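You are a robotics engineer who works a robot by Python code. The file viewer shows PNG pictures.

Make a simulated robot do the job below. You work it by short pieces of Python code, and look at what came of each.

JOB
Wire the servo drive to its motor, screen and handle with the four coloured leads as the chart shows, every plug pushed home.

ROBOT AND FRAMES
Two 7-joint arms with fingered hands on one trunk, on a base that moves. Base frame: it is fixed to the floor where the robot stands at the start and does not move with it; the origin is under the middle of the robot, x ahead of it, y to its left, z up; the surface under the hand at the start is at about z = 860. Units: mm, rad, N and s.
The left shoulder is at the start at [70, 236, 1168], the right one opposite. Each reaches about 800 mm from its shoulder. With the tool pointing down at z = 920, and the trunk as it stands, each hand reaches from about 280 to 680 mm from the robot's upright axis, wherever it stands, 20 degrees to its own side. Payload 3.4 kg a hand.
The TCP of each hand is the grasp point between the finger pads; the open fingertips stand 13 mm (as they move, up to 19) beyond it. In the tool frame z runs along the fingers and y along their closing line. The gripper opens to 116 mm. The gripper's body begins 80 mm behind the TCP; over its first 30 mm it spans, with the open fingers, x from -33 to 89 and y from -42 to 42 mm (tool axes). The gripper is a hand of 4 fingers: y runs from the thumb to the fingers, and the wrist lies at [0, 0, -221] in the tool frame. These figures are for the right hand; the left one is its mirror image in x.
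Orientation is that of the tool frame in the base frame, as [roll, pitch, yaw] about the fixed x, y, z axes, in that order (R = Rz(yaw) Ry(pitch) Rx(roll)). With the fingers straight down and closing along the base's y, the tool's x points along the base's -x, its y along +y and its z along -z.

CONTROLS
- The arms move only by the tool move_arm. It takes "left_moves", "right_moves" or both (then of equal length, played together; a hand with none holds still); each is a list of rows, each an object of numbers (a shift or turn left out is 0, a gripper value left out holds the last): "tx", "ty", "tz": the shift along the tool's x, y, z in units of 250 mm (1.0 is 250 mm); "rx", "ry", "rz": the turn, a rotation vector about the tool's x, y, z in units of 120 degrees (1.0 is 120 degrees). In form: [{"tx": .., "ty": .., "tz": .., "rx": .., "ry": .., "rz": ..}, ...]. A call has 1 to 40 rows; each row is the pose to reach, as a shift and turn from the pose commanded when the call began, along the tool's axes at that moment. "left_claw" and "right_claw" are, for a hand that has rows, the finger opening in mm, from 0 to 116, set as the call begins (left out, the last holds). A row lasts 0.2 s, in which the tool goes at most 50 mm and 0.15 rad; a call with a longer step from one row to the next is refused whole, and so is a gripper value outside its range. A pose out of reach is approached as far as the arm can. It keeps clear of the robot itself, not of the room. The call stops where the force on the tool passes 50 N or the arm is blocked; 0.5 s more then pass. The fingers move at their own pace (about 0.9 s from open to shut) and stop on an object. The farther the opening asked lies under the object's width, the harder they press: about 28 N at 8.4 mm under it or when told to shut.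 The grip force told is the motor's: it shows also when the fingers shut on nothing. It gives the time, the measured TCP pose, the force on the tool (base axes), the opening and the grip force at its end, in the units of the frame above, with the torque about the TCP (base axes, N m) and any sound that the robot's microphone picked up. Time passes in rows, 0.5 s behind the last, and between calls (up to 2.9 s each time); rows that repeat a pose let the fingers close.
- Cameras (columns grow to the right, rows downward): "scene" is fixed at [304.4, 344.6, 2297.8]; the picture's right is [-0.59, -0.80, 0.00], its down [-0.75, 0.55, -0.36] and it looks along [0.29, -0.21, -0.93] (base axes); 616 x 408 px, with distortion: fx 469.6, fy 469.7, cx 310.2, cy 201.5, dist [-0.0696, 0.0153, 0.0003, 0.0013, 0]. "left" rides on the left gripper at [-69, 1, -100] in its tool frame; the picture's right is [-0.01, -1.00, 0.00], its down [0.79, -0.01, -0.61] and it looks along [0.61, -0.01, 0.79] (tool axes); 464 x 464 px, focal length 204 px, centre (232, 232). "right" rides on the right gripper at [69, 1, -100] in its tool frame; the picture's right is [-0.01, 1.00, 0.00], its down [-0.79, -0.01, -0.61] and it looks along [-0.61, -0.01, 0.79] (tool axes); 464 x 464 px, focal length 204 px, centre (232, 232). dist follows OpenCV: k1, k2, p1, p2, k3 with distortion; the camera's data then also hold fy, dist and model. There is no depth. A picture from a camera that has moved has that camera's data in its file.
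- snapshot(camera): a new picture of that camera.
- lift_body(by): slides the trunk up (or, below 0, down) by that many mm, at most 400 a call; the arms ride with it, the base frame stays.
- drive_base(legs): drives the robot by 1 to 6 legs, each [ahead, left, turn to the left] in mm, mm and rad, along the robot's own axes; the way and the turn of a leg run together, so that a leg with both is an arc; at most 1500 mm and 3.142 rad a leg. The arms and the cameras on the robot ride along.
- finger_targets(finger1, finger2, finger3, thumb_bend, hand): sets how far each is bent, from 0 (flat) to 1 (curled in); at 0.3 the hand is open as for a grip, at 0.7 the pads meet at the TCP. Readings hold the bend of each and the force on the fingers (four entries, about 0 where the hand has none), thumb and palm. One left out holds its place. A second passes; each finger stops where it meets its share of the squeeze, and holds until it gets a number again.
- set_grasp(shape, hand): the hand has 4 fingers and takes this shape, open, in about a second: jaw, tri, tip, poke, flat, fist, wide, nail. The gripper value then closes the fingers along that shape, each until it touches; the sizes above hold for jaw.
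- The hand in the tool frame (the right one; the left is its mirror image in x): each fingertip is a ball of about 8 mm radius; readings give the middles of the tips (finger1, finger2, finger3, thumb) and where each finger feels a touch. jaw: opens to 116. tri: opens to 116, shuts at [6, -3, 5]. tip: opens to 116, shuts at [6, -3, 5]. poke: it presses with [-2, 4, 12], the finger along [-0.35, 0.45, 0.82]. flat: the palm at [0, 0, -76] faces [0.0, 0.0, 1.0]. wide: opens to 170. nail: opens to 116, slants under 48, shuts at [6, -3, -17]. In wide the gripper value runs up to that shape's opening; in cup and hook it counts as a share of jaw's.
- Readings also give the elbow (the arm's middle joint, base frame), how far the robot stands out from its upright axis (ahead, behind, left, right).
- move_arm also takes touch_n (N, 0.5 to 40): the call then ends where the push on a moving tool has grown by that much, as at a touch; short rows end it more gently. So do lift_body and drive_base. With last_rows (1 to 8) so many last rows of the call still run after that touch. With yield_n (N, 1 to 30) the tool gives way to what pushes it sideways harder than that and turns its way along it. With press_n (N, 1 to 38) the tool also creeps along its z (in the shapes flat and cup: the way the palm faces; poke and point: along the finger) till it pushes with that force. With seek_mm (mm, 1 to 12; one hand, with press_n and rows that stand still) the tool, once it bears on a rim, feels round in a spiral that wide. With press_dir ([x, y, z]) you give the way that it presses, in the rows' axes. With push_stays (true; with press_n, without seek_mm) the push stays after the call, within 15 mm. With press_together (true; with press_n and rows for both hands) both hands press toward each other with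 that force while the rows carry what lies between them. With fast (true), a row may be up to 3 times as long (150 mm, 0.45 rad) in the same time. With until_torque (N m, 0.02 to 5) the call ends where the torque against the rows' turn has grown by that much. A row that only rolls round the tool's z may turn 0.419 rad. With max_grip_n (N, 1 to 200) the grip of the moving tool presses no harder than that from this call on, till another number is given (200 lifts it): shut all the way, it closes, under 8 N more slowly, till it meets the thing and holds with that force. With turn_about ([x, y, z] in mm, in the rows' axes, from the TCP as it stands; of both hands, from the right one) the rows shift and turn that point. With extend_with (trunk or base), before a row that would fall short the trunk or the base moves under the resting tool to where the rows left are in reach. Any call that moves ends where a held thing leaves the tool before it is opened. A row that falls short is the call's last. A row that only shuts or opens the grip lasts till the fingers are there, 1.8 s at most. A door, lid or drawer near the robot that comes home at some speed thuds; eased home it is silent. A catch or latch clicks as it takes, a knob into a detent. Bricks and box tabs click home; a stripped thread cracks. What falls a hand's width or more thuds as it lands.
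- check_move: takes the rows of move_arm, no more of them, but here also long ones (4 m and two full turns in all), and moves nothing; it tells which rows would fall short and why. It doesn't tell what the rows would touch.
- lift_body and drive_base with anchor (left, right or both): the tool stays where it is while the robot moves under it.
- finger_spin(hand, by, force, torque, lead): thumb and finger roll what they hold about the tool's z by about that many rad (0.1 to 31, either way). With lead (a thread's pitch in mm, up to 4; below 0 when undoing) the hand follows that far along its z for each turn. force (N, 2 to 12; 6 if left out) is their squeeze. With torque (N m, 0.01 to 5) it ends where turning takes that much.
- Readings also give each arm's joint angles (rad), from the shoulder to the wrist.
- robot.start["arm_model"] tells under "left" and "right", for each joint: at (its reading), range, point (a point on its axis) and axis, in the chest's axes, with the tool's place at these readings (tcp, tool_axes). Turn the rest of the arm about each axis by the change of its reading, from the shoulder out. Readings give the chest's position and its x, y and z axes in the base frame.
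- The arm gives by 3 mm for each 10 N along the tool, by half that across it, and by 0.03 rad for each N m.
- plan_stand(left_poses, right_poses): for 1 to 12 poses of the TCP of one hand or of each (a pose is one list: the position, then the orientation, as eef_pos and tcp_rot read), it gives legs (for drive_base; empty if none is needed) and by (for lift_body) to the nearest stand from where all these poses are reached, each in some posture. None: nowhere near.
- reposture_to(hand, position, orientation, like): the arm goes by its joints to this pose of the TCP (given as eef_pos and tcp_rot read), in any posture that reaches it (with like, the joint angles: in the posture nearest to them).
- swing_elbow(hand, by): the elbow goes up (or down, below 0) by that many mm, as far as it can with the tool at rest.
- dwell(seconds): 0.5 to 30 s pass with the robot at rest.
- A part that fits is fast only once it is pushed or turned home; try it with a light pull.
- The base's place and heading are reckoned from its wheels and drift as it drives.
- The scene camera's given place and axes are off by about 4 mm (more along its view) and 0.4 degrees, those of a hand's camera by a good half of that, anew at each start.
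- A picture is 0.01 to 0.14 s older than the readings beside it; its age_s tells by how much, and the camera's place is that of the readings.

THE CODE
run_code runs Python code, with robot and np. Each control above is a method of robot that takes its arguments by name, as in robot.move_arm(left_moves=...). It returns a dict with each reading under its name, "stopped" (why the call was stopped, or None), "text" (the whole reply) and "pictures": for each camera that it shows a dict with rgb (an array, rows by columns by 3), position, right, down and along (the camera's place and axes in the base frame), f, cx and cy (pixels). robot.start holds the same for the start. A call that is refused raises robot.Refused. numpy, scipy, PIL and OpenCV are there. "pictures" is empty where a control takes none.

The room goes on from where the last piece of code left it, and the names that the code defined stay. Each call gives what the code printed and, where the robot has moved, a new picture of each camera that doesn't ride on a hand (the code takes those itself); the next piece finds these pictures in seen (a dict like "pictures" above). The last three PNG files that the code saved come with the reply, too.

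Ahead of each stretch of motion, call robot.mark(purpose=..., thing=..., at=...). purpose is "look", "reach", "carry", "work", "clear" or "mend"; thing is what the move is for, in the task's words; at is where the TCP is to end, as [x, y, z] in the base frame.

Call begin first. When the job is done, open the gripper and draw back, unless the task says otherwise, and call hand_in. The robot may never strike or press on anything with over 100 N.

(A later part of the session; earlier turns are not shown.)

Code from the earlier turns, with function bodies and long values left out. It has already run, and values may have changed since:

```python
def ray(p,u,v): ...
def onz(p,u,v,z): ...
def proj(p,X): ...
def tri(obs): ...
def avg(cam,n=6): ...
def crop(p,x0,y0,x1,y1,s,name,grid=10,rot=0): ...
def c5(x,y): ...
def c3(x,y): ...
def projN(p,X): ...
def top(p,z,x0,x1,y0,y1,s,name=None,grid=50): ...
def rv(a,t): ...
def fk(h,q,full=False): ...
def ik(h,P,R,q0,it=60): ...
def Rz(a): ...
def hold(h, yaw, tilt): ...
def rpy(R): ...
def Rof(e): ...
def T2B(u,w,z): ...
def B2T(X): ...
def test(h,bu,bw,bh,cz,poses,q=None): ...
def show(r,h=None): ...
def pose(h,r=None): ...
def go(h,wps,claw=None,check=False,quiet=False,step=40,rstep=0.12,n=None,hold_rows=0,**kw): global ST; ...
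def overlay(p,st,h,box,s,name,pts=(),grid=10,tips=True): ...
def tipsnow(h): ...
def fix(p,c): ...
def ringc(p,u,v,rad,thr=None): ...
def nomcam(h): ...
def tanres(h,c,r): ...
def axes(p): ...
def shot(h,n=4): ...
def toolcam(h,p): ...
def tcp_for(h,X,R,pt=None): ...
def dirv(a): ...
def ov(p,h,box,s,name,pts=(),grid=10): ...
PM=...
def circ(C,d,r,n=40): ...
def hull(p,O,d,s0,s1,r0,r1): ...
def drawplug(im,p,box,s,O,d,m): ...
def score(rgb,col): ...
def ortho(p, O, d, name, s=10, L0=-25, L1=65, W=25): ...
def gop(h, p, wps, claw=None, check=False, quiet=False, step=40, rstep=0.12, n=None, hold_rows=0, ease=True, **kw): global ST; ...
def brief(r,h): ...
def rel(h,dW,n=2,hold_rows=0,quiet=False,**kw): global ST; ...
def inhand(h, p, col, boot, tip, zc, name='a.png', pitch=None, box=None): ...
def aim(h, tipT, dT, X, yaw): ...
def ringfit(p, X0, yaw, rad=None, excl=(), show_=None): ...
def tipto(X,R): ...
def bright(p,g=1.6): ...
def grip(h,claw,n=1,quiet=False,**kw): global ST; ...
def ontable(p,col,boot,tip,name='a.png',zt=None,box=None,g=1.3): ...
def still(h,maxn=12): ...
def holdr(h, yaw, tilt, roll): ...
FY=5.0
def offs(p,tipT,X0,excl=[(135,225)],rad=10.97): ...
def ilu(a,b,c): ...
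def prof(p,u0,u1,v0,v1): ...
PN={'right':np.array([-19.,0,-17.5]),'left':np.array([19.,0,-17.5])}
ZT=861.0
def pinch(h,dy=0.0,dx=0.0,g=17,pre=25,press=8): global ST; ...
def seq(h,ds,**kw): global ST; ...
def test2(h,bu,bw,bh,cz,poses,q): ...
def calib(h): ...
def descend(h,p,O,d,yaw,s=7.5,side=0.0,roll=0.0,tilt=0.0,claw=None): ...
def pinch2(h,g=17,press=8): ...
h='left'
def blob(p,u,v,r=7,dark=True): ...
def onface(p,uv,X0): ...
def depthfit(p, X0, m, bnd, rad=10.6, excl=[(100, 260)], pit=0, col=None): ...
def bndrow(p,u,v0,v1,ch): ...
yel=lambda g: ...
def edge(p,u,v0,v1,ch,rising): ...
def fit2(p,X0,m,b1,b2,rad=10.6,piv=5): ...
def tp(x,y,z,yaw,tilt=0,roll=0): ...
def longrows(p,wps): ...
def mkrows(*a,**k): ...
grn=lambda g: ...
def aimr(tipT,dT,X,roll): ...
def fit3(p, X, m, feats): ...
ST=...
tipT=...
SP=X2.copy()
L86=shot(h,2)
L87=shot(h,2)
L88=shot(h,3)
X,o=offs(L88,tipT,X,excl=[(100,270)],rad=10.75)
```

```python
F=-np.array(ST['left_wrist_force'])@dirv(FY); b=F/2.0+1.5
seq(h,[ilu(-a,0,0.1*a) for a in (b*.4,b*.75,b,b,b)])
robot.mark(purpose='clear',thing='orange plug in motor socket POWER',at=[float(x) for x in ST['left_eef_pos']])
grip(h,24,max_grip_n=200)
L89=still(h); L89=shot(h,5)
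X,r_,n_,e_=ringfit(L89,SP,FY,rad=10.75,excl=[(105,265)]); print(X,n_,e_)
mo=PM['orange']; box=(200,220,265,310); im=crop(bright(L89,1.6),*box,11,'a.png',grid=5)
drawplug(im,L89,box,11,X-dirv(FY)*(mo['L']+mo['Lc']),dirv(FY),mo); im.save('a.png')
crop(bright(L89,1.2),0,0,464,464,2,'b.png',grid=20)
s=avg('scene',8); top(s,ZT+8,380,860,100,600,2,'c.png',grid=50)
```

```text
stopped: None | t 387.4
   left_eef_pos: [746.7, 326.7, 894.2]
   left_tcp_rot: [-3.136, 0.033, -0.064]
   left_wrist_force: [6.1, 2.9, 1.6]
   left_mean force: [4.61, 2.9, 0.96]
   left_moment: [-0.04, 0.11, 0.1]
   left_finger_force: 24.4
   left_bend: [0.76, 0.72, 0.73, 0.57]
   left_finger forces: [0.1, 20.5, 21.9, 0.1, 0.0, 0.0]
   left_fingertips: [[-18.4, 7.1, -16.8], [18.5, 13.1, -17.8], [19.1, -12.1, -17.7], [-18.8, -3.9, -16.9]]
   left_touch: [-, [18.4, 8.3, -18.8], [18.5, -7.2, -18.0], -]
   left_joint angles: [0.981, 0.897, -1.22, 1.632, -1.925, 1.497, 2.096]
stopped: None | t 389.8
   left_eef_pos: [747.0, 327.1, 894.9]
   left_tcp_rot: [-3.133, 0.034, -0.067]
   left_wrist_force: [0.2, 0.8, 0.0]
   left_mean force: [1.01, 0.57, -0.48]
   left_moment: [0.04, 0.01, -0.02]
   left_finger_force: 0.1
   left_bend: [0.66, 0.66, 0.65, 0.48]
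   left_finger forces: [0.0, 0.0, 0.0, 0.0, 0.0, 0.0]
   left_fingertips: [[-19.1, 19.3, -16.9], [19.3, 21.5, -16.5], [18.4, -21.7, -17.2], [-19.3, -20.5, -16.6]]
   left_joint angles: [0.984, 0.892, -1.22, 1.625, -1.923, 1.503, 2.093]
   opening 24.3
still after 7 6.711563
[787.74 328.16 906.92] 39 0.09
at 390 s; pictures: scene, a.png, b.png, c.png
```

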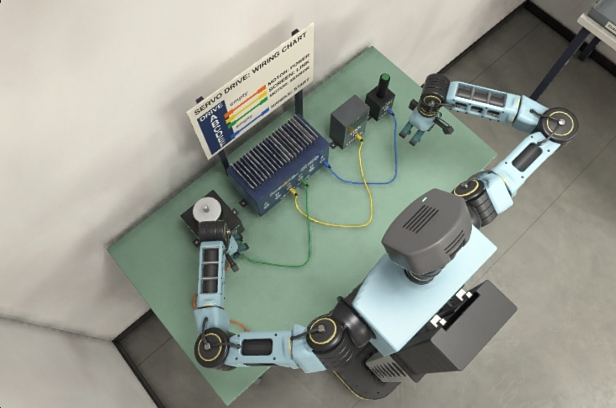

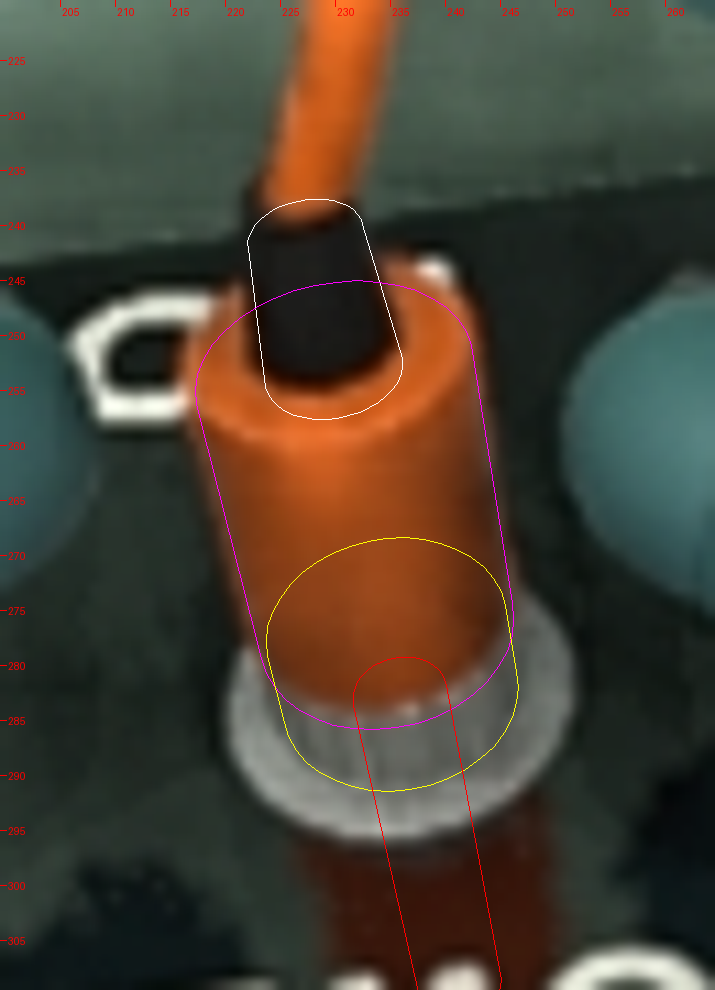

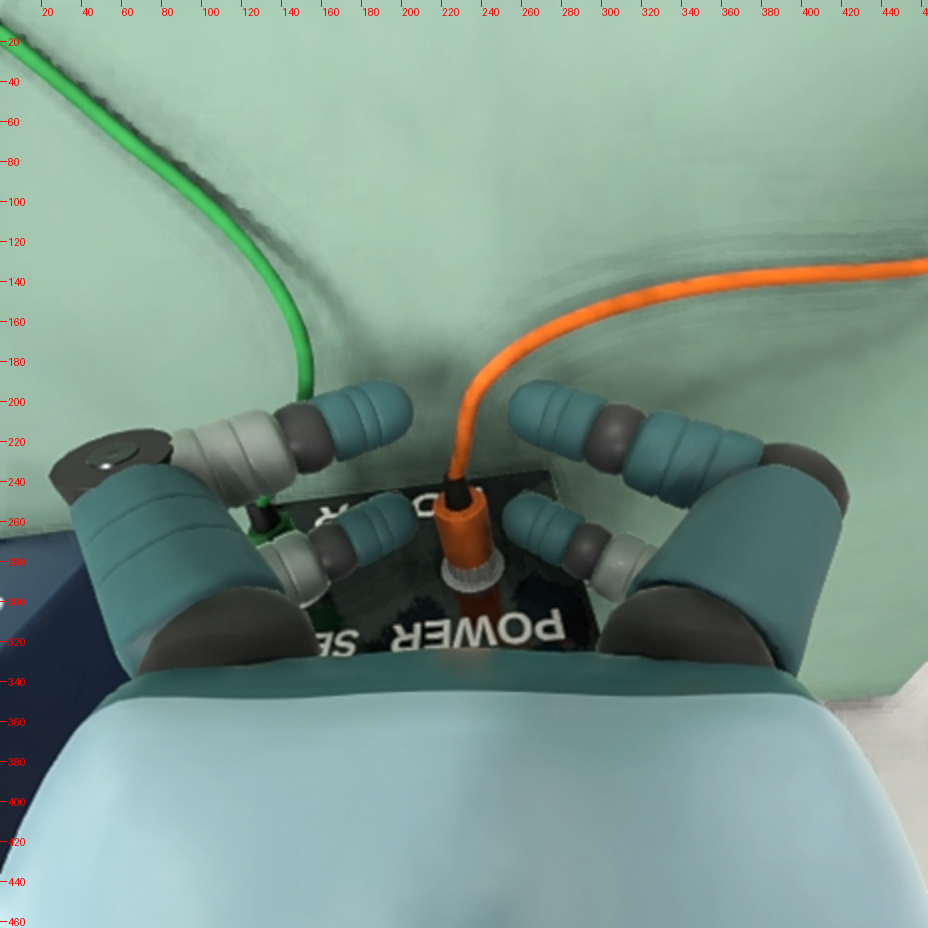

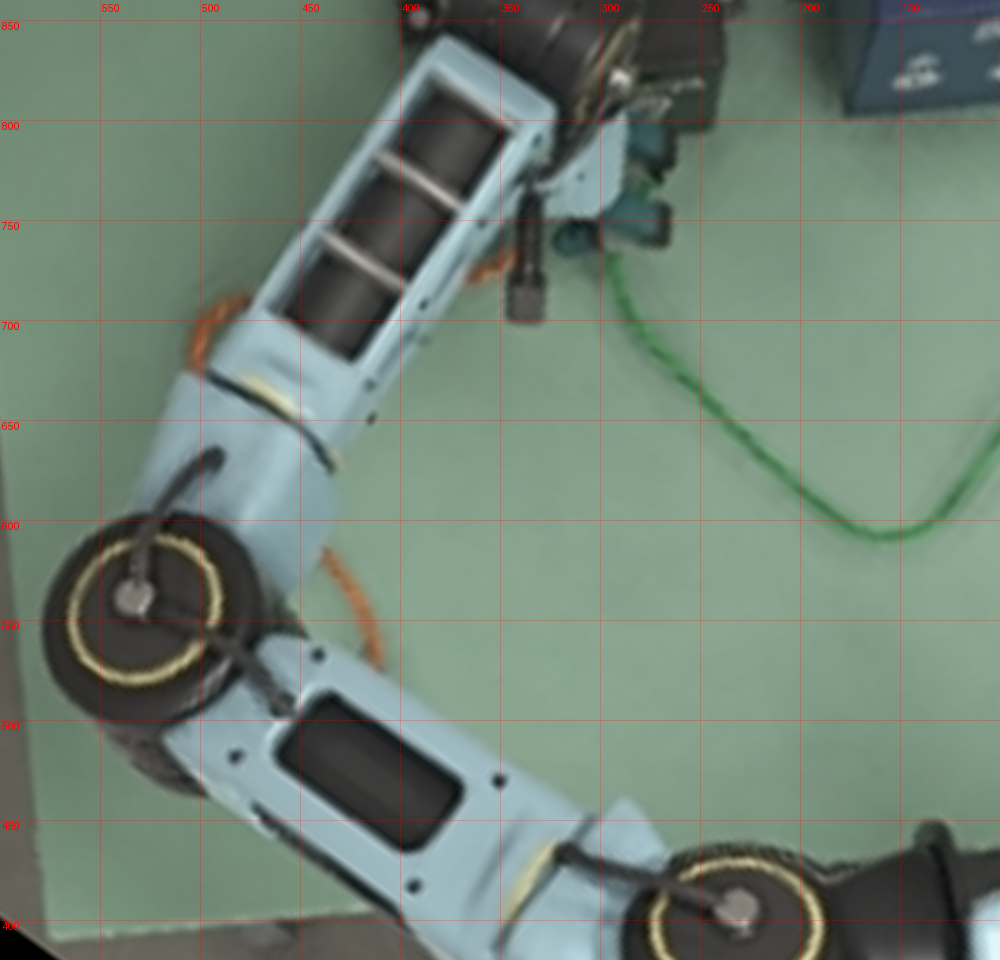

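```python
P0,R0=L89['P'],L89['R']
W=[(P0+ilu(-4,0,28),R0),tp(725,335,948,-18,-2),tp(620,365,945,-85,-2),tp(530,390,925,-140,-2),tp(508,396,908,-162,-2)]
r=gop(h,L89,W,check=True,step=25,rstep=0.125)
if 'every row' in r['text']:
    robot.mark(purpose='reach',thing='orange lead, second plug',at=[float(x) for x in W[-1][0]])
    gop(h,L89,W,step=25,rstep=0.125,hold_rows=1)
    L90=still(h)
    crop(bright(L90,1.2),0,0,464,464,2,'a.png',grid=20)
    ov(bright(L90,1.2),h,(130,120,330,320),5,'b.png')
```

```text
26 every row is in reach
stopped: None | t 395.5
   left_eef_pos: [524.6, 404.8, 890.4]
   left_tcp_rot: [-3.141, 0.04, -2.828]
   left_wrist_force: [0.4, 1.3, 0.8]
   left_moment: [0.0, 0.01, 0.01]
   left_finger_force: 0.0
   left_bend: [0.66, 0.67, 0.66, 0.48]
   left_finger forces: [0.0, 0.0, 0.0, 0.0, 0.1, 0.1]
   left_fingertips: [[-19.1, 19.3, -16.9], [18.7, 20.3, -16.6], [19.1, -20.0, -17.1], [-19.6, -19.6, -17.9]]
   left_joint angles: [0.728, 1.787, -1.393, 2.388, -2.005, 0.99, -0.602]
still after 1 12.829727
at 396 s; pictures: scene, a.png, b.png
```

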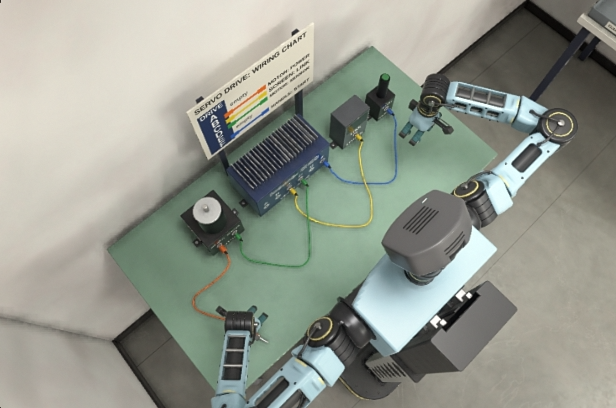

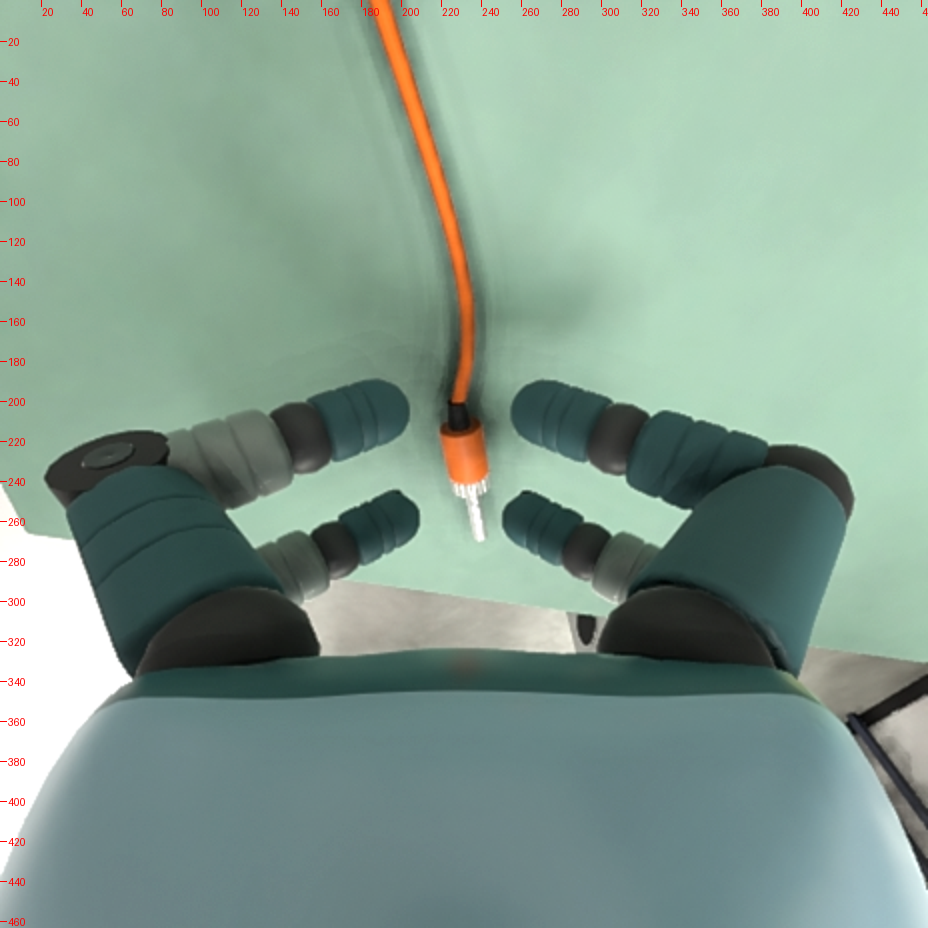

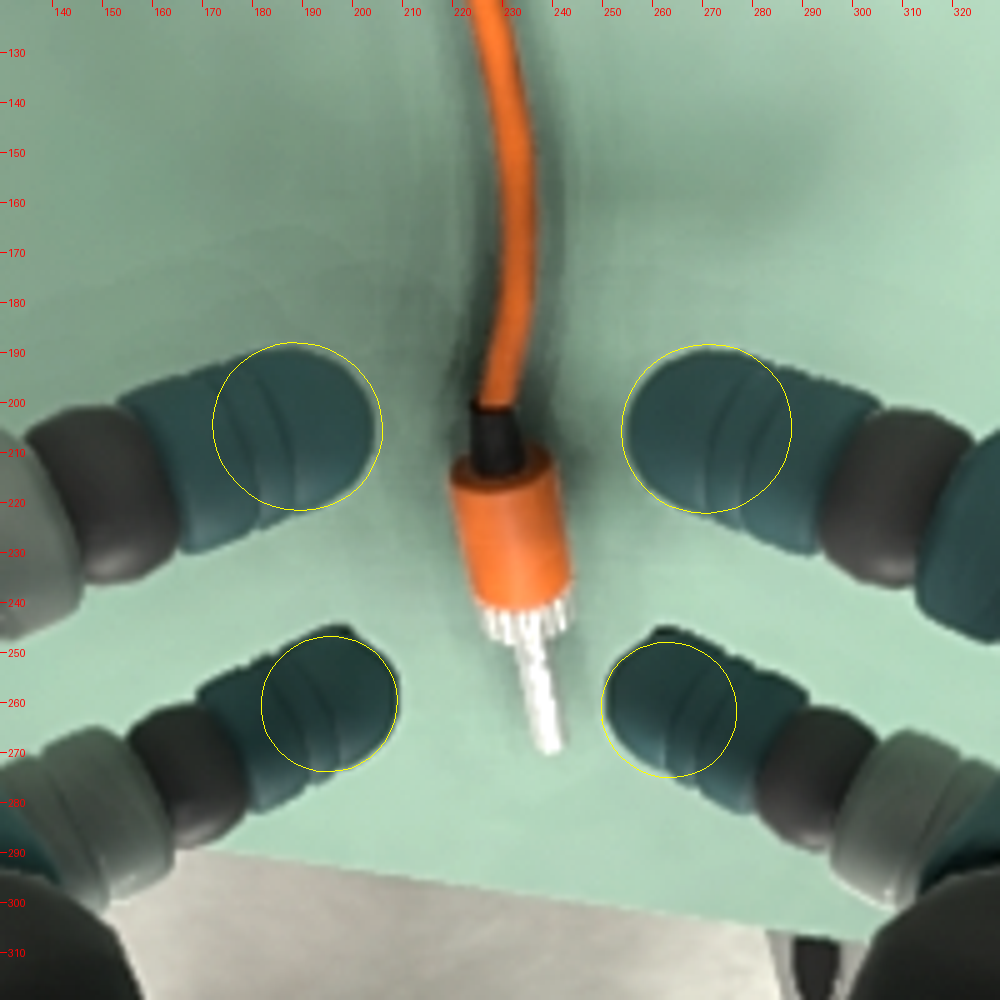

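```python
O,d,yaw=ontable(L90,'orange',(228.2,200.3),(239.3,268.5),g=1.0,zt=860.5)
G=O+d*7
for px in [(230.5,191),(232.7,179),(233.3,165),(232.7,150),(230,133)]:
    X=onz(L90,*px,ZT+4); print(px,X, ((X-G)@d).round(1), ((X-G)@dirv(yaw+90)).round(1))
```

```text
rear [518.85 401.09 868.15] yaw -153.9 len 65.3 model 66.0
(230.5, 191) [532.97 405.47 865.  ] -21.6 2.3
(232.7, 179) [541.38 406.71 865.  ] -29.7 4.9
(233.3, 165) [550.09 409.22 865.  ] -38.6 6.5
(232.7, 150) [558.47 412.41 865.  ] -47.6 7.3
(230, 133) [566.81 416.83 865.  ] -57.0 7.0
at 396 s; pictures: a.png
```

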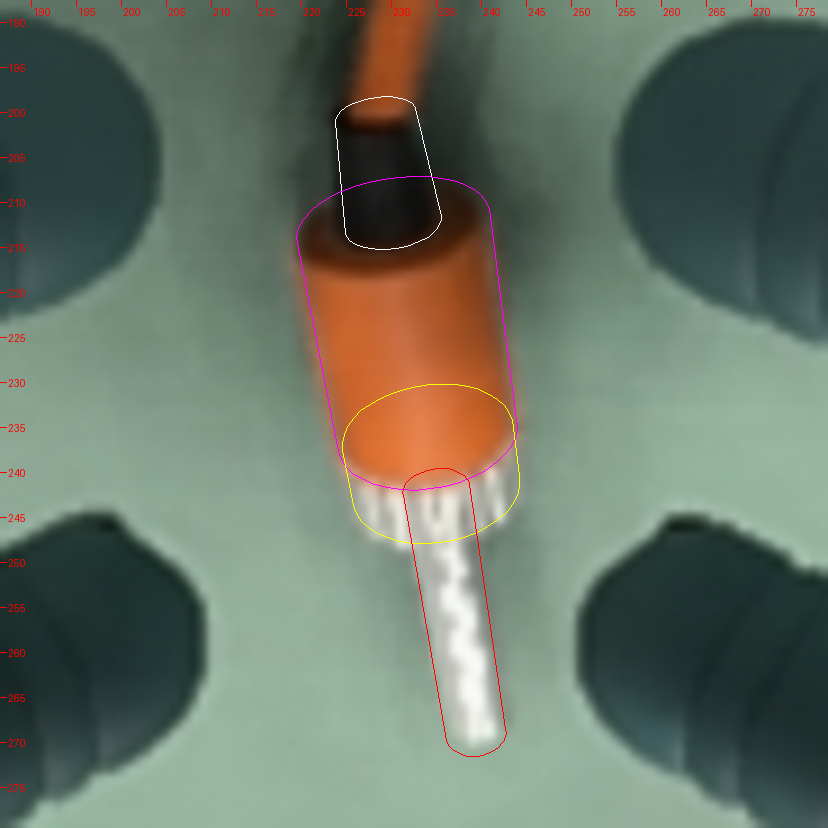

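```python
Rg=holdr(h,yaw+1,0,0); G=O+d*7+dirv(yaw+90)*0.5; G[2]=ZT+9.2
W=[(tcp_for(h,G+[0,0,18],Rg,PN[h]),Rg),(tcp_for(h,G+[0,0,-6],Rg,PN[h]),Rg)]
gop(h,L90,W,step=3.5,touch_n=2.0,ease=False)
L91=shot(h,1); L91=shot(h,2); print('pinch',L91['P']+L91['R']@PN[h],G)
ov(bright(L91,1.3),h,(130,130,330,330),5,'b.png')
```

```text
stopped: stopped in row 13 (left hand): the force on the tool changed by as much as was asked; the commanded pose now lies on the row's line, as far along as the tool got | t 398.8
   left_eef_pos: [529.6, 405.8, 852.8]
   left_tcp_rot: [-3.141, -0.002, -2.674]
   left_wrist_force: [-0.5, -0.4, -0.6]
   left_moment: [0.02, 0.02, 0.01]
   left_finger_force: 0.0
   left_bend: [0.66, 0.67, 0.66, 0.48]
   left_finger forces: [0.0, 0.1, 0.0, 0.0, 0.1, 0.0]
   left_fingertips: [[-19.2, 19.9, -18.6], [18.7, 20.3, -16.6], [18.7, -19.7, -17.6], [-19.6, -19.6, -17.9]]
   left_joint angles: [0.684, 1.665, -1.419, 2.258, -2.03, 0.974, -0.457]
   stopped in row 13 (left hand): the force on the tool changed by as much as was asked; the commanded pose now lies on the row's line, as far along as the tool got
pinch [512.09 396.93 868.48] [512.79 397.55 870.2 ]
at 399 s; pictures: scene, b.png
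```

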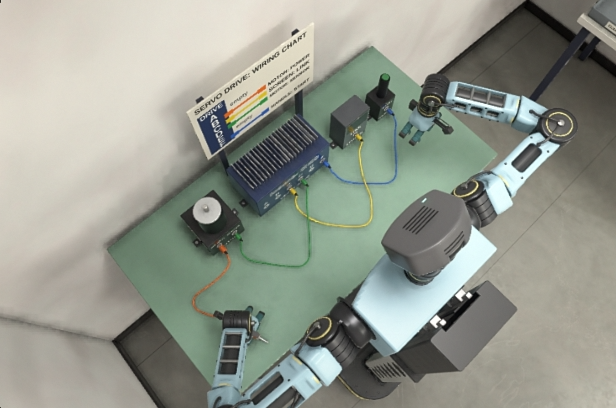

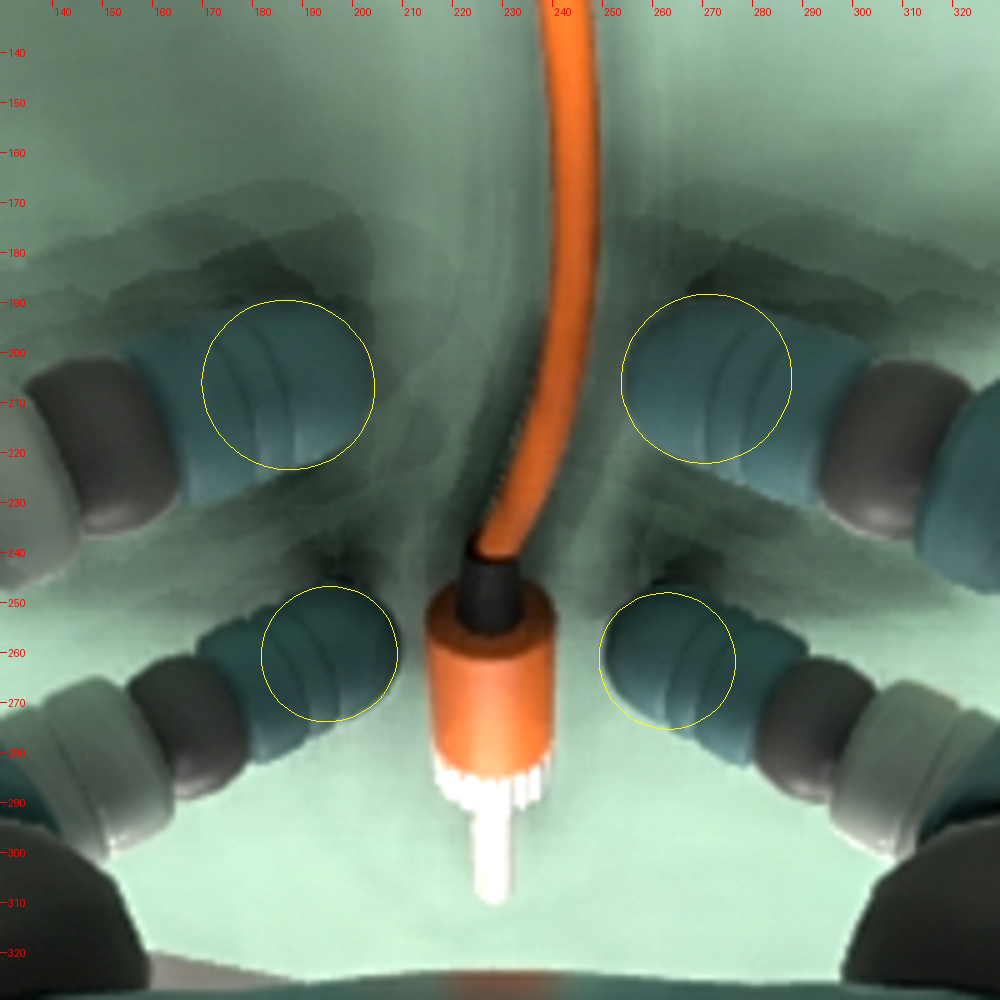

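```python
L92=pinch2(h,g=15,press=8)
ov(bright(L92,1.3),h,(130,130,330,330),5,'b.png')
crop(bright(L92,1.1),200,220,262,322,10,'a.png',grid=5)
```

```text
None [0.2, 4.5, 3.9, 0.0, 0.0, 0.0] [[-19.1, 8.5, -17.4], [19.2, 13.5, -17.8], [18.7, -13.6, -18.1], [-19.6, -6.2, -16.8]] [None, [17.3, 7.8, -17.6], [19.5, -8.5, -17.1], None]
stopped: None | t 403.2
   left_eef_pos: [531.1, 405.0, 851.2]
   left_tcp_rot: [-3.14, 0.002, -2.675]
   left_wrist_force: [-0.8, 0.6, 7.8]
   left_mean force: [-0.39, 0.1, 6.33]
   left_moment: [-0.01, 0.01, 0.03]
   left_finger_force: 14.7
   left_bend: [0.76, 0.72, 0.73, 0.55]
   left_finger forces: [0.1, 13.3, 12.7, 0.1, 0.1, 0.1]
   left_fingertips: [[-19.0, 6.9, -18.1], [19.5, 13.4, -18.7], [19.3, -13.0, -19.0], [-18.3, -5.4, -17.8]]
   left_touch: [-, [17.7, 9.5, -18.8], [19.2, -8.1, -16.9], -]
   left_joint angles: [0.682, 1.66, -1.421, 2.253, -2.035, 0.97, -0.454]
   opening 1.6
at 403 s; pictures: scene, b.png, a.png
```

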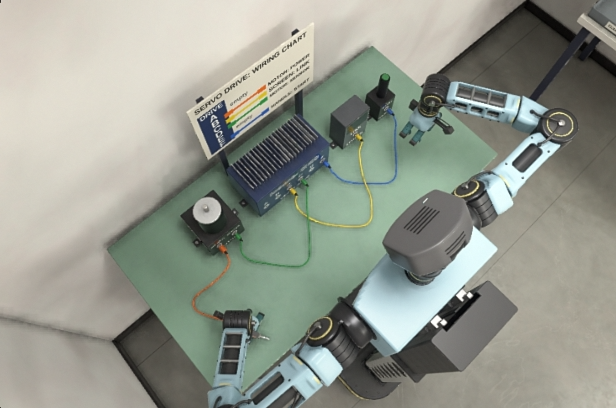

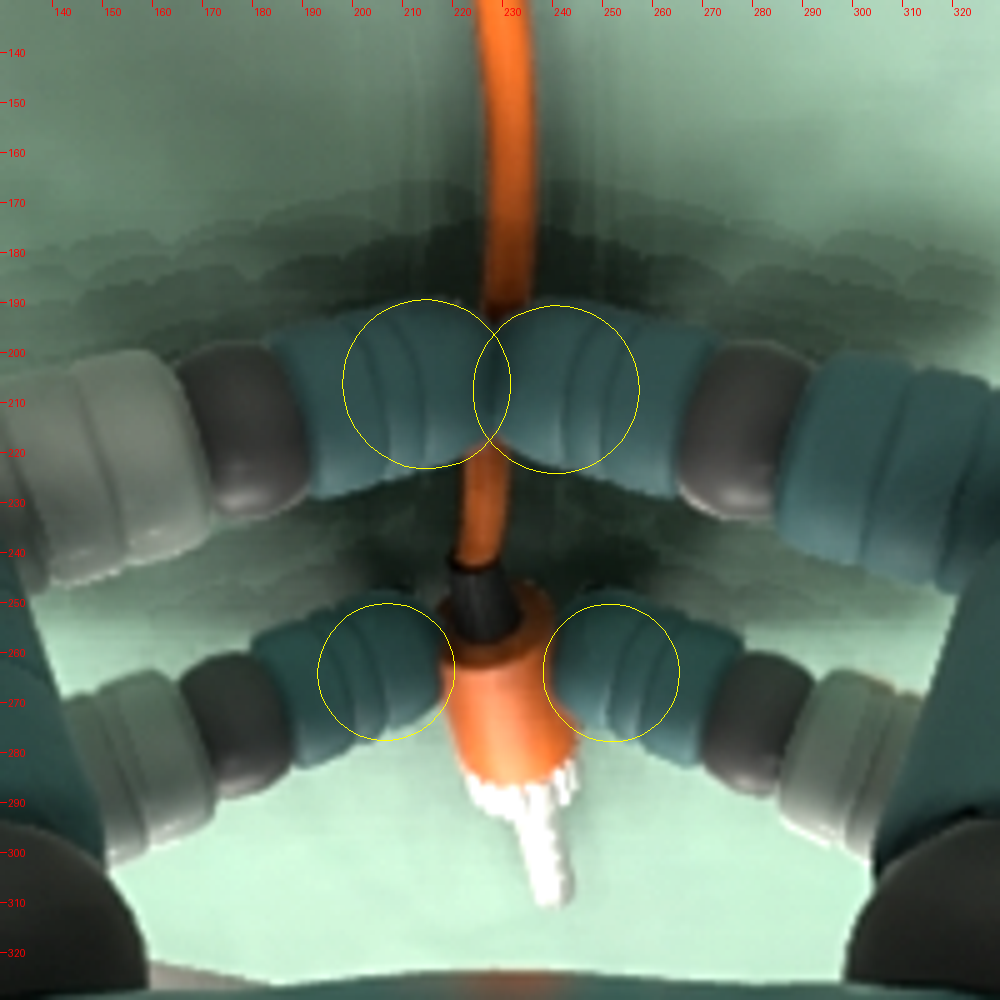

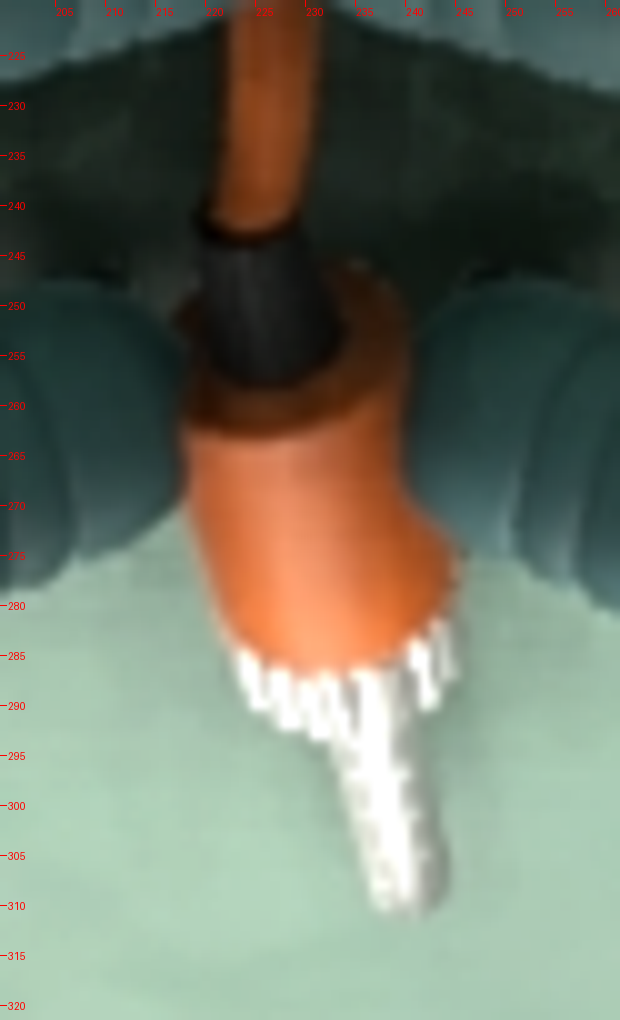

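```python
nT=L92['R'].T@[0,0,-1.]; pt=np.degrees(np.arctan2(nT[0],nT[2])); print(pt)
tipT,dT=inhand(h,bright(L92,1.1),'orange',(224.2,242),(240.3,308.7),-17.0,pitch=pt+0.3,box=(200,220,262,322),name='t.png')
SB=np.array([807.6,91.1,908.6])
P1,R1=aimr(tipT,dT,SB-dirv(FY)*12+[0,0,3.5],-3); print(P1,rpy(R1))
P0,R0=L92['P'],L92['R']
W=[(P0+[0,0,10],R0),(P0+[4,-4,32],R0),tp(560,330,932,-122),tp(630,215,940,-75),tp(690,115,932,-32),(P1+[-14,2,6],R1),(P1,R1)]
r=gop(h,L92,W,check=True,step=16,rstep=0.12)
if 'every row' in r['text']:
    robot.mark(purpose='carry',thing='orange lead, second plug to drive socket B',at=[float(x) for x in P1])
    gop(h,L92,W,step=16,rstep=0.12,hold_rows=1)
    L93=still(h)
    crop(bright(L93,1.3),0,0,464,464,2,'a.png',grid=20)
    crop(bright(L93,1.5),195,220,285,340,8,'b.png',grid=10)
```

```text
0.2170653931364673
pitch by length 0.1 len 65.3 tip [ 68.61  -7.86 -17.45] dir [ 0.99 -0.17 -0.01] pinch from body rear 5.6
[726.56  86.76 895.11] [ 3.09  0.   -0.08]
29 every row is in reach
stopped: None | t 409.8
   left_eef_pos: [729.7, 87.2, 892.1]
   left_tcp_rot: [3.088, 0.005, -0.079]
   left_wrist_force: [0.9, -0.3, 0.3]
   left_moment: [-0.01, 0.03, 0.0]
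   left_finger_force: 15.0
   left_bend: [0.76, 0.72, 0.73, 0.55]
   left_finger forces: [0.0, 12.3, 11.4, 0.0, 0.0, 0.1]
   left_fingertips: [[-19.0, 6.9, -18.1], [19.5, 13.4, -18.7], [18.7, -13.4, -18.0], [-18.3, -5.4, -17.8]]
   left_touch: [-, [17.8, 7.8, -17.1], [18.2, -7.4, -17.7], -]
   left_joint angles: [0.857, 0.325, -1.15, 1.609, -2.206, 1.672, 2.487]
still after 1 9.830551
at 410 s; pictures: scene, t.png, a.png, b.png
```

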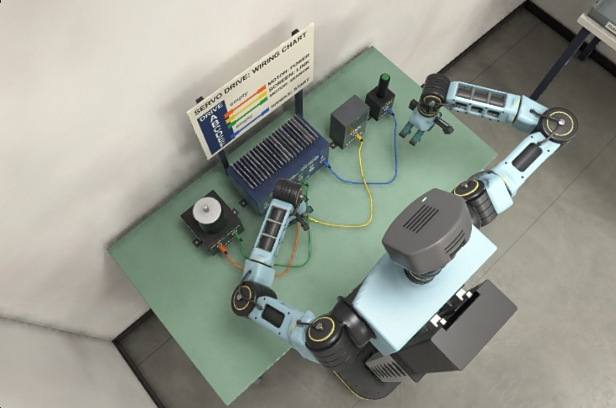

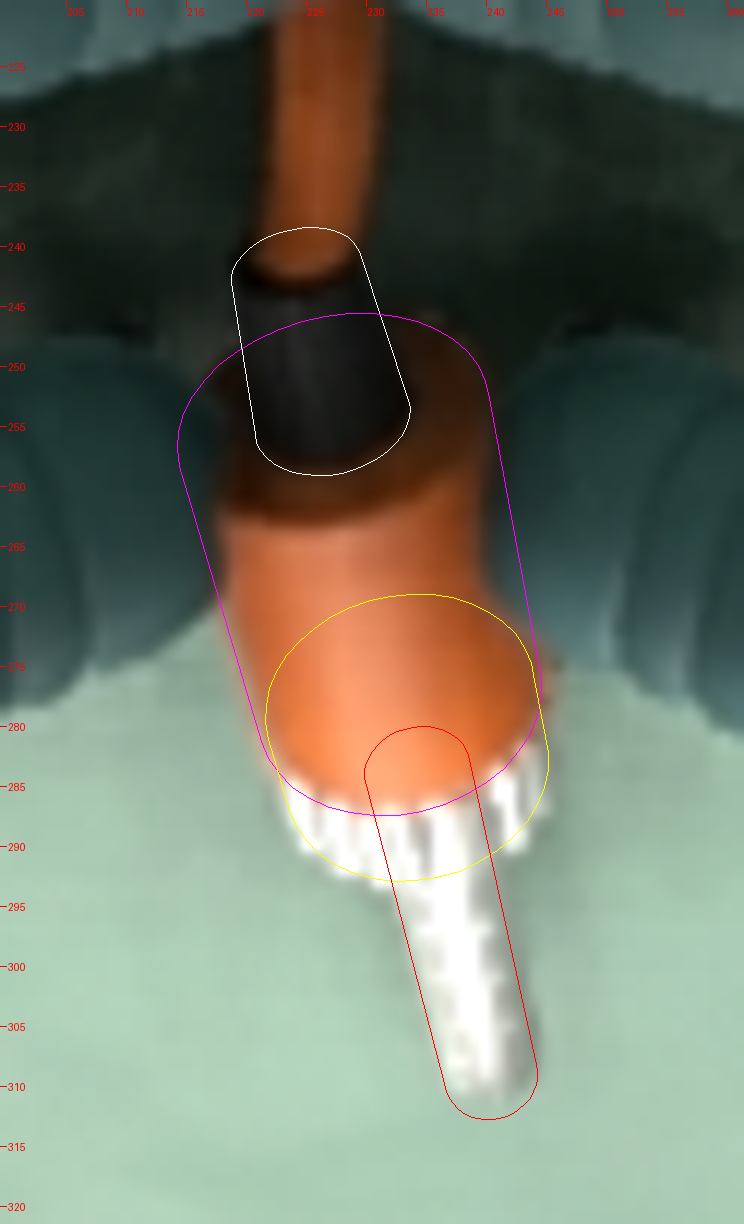

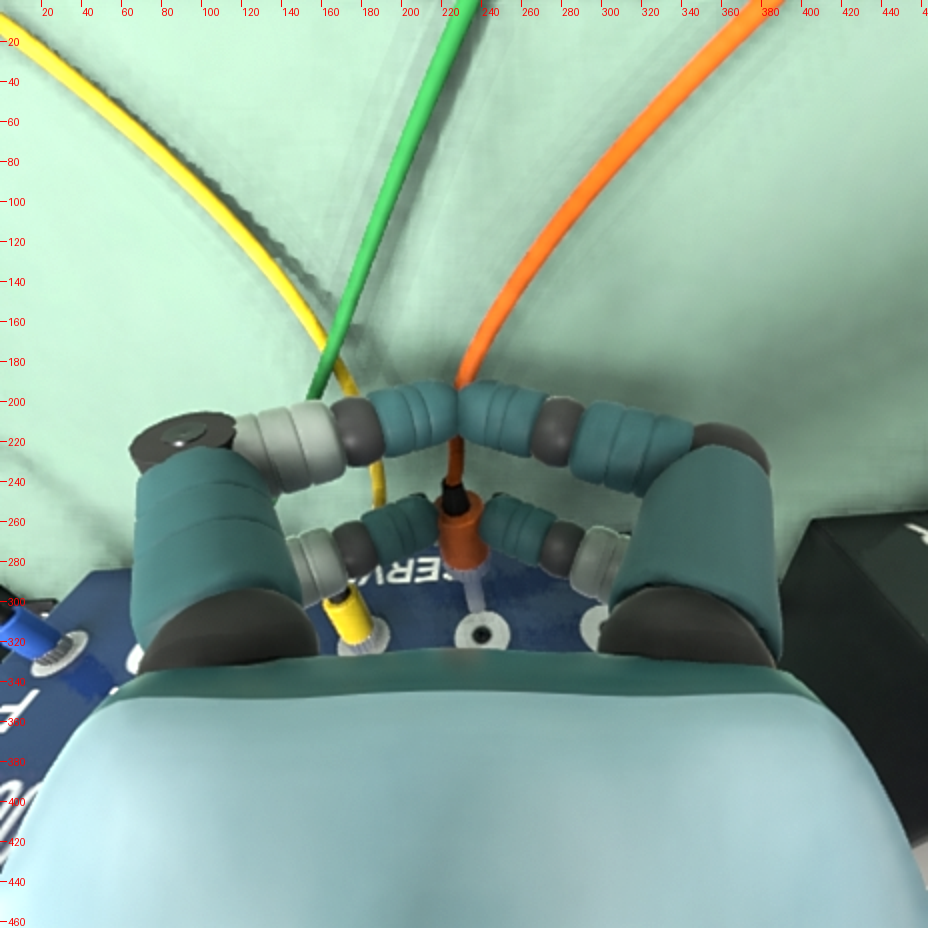

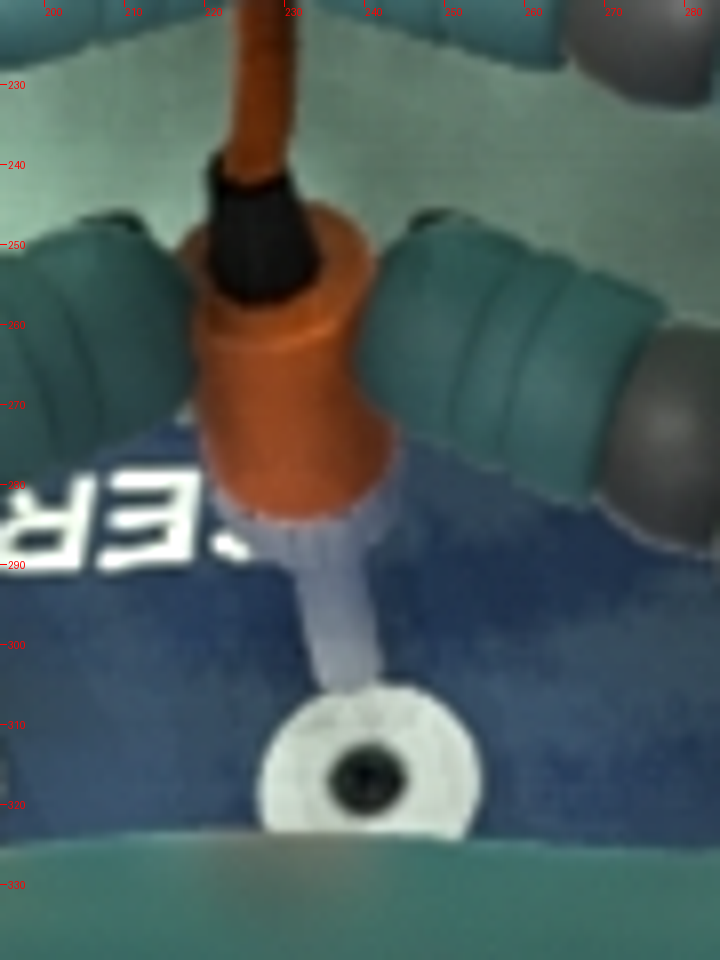

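```python
tipT,dT=inhand(h,bright(L93,1.6),'orange',(225.4,241),(238.1,303.6),-16.2,box=(200,220,262,322),name='t.png')
X,o=offs(L93,tipT,SB,excl=[(0,62),(298,360),(165,215)],rad=10.65)
```

```text
pitch by length -3.4 len 65.9 tip [ 68.49  -6.33 -13.26] dir [ 0.99 -0.13  0.06] pinch from body rear 6.4
ring [804.05  91.68 908.68] n 36 rms 0.07 | tip: in, left, up [-9.93 -0.65 -5.15]
at 410 s; pictures: t.png
```

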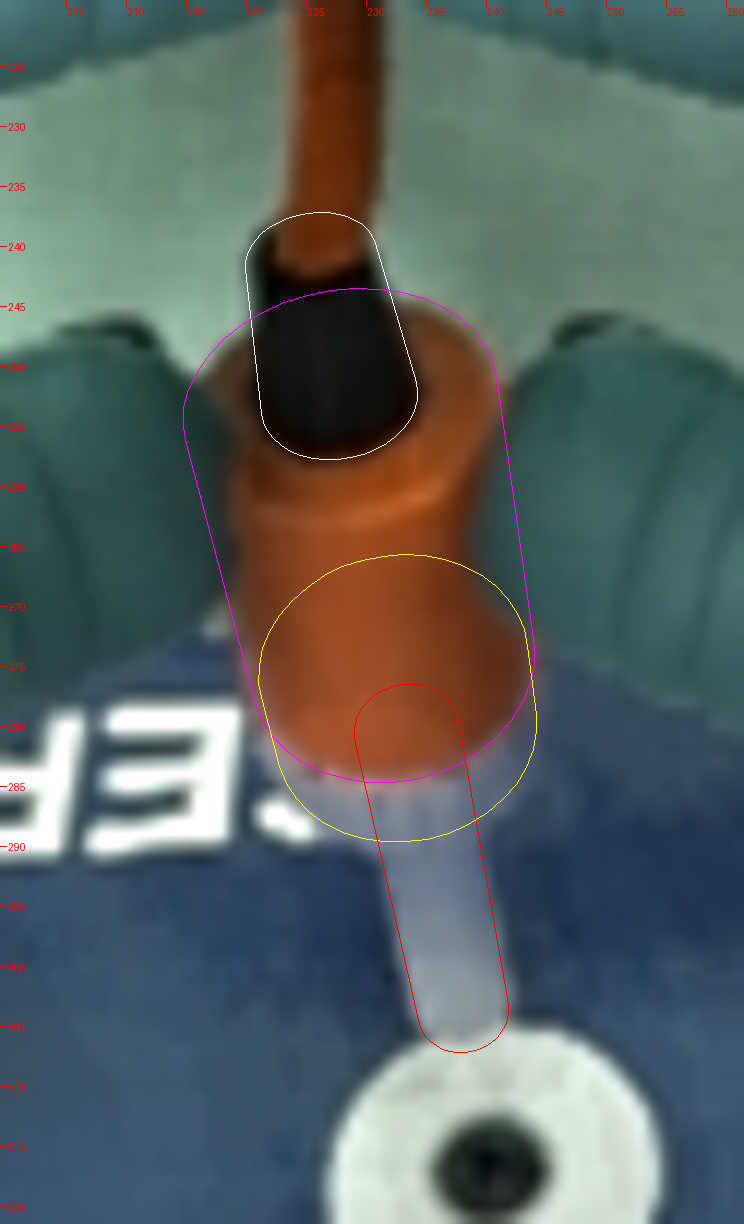

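```python
X,o=offs(L93,tipT,SB,excl=[(0,62),(298,360),(165,215)],rad=10.72); SB=X.copy()
P1,R1=aimr(tipT,dT,SB-dirv(FY)*4.5,-3); print(P1,rpy(R1))
gop(h,L93,[(P1,R1)],n=4,hold_rows=1,ease=False,touch_n=3)
L94=still(h)
X,o=offs(L94,tipT,SB,excl=[(0,25),(335,360),(150,225)],rad=10.72)
crop(bright(L94,1.5),210,265,275,330,13,'a.png',grid=5)
```

```text
ring [805.    91.63 908.12] n 36 rms 0.07 | tip: in, left, up [-10.87  -0.51  -4.59]
[732.8   86.95 890.72] [ 3.09 -0.07 -0.04]
stopped: None | t 411.1
   left_eef_pos: [734.5, 87.9, 892.8]
   left_tcp_rot: [3.09, -0.068, -0.044]
   left_wrist_force: [0.8, -0.2, 0.3]
   left_moment: [-0.03, 0.0, -0.03]
   left_finger_force: 14.7
   left_bend: [0.76, 0.72, 0.73, 0.55]
   left_finger forces: [0.0, 12.3, 11.4, 0.0, 0.0, 0.0]
   left_fingertips: [[-19.0, 6.9, -18.1], [19.5, 13.4, -18.7], [18.7, -13.4, -18.0], [-18.3, -5.4, -17.8]]
   left_touch: [-, [17.7, 7.9, -17.7], [19.2, -7.3, -16.5], -]
   left_joint angles: [0.848, 0.344, -1.159, 1.653, -2.269, 1.635, 2.538]
still after 2 4.802292
ring [808.3   91.95 908.85] n 45 rms 0.05 | tip: in, left, up [-5.09  1.21  0.5 ]
at 411 s; pictures: scene, a.png
```

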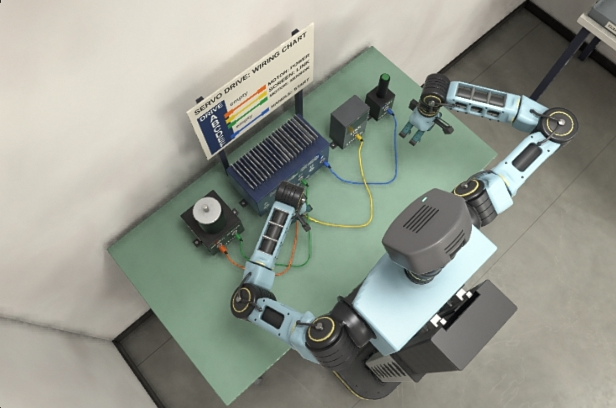

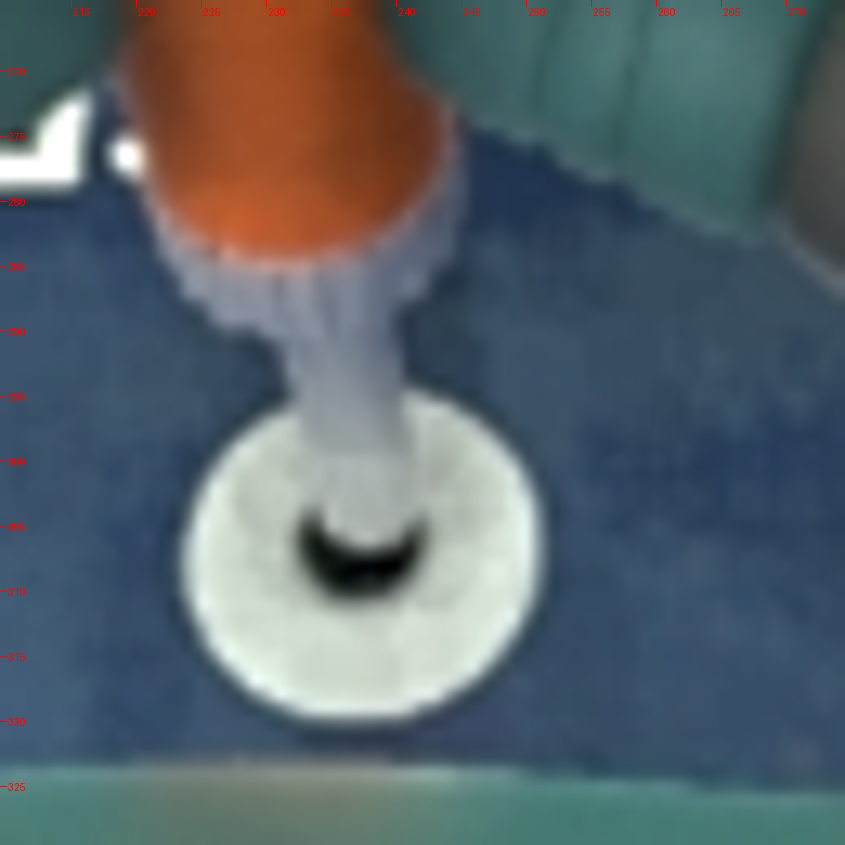

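```python
robot.mark(purpose='work',thing='orange plug, push home in drive socket B',at=[float(x) for x in L94['P']+ilu(33,-0.7,-0.4)])
seq(h,[ilu(a,-0.7,-0.4) for a in (1.7,3.4,5,5)],touch_n=2.5)
L95=still(h)
X,o=offs(L95,tipT,X,excl=[(150,225)],rad=10.72)
crop(bright(L95,1.4),210,265,275,330,12,'a.png',grid=5)
if abs(o[1])<1.1 and abs(o[2])<1.0 and ST['left_finger forces'][1]>5:
    seq(h,[ilu(a,-o[1]*0.5,-o[2]*0.5) for a in (1.5,3,5,7,9,11,13,15,16.5,16.5)],touch_n=6.5)
    L96=shot(h,2)
    X,o=offs(L96,tipT,X,excl=[(110,260)],rad=10.72)
    crop(bright(L96,1.4),200,225,275,330,9,'b.png',grid=5)
```

```text
stopped: None | t 412.2
   left_eef_pos: [740.0, 86.0, 892.1]
   left_tcp_rot: [3.09, -0.068, -0.042]
   left_wrist_force: [-0.5, -0.2, -0.5]
   left_moment: [0.0, 0.01, -0.04]
   left_finger_force: 15.1
   left_bend: [0.76, 0.72, 0.73, 0.55]
   left_finger forces: [0.1, 12.3, 11.4, 0.1, 0.0, 0.0]
   left_fingertips: [[-19.0, 6.9, -18.1], [19.5, 13.4, -18.7], [19.6, -12.4, -17.8], [-18.3, -5.4, -17.8]]
   left_touch: [-, [17.8, 7.9, -17.6], [18.9, -7.1, -17.1], -]
   left_joint angles: [0.853, 0.335, -1.159, 1.632, -2.267, 1.628, 2.527]
still after 1 4.0676727
ring [806.97  90.77 908.9 ] n 56 rms 0.07 | tip: in, left, up [-0.33  0.54 -0.2 ]
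stopped: None | t 414.5
   left_eef_pos: [756.2, 88.5, 892.3]
   left_tcp_rot: [3.092, -0.07, -0.044]
   left_wrist_force: [-2.9, 0.0, 0.5]
   left_moment: [0.02, -0.03, 0.0]
   left_finger_force: 15.3
   left_bend: [0.76, 0.72, 0.73, 0.55]
   left_finger forces: [0.0, 12.6, 11.9, 0.1, 0.0, 0.0]
   left_fingertips: [[-19.0, 6.9, -18.1], [19.5, 13.4, -18.7], [19.6, -12.4, -17.8], [-18.3, -5.4, -17.8]]
   left_touch: [-, [18.3, 8.9, -18.5], [18.8, -7.4, -16.8], -]
   left_joint angles: [0.878, 0.305, -1.152, 1.555, -2.26, 1.614, 2.487]
ring [807.27  91.64 908.65] n 41 rms 0.07 | tip: in, left, up [15.47 -0.5   0.39]
at 415 s; pictures: scene, a.png, b.png
```

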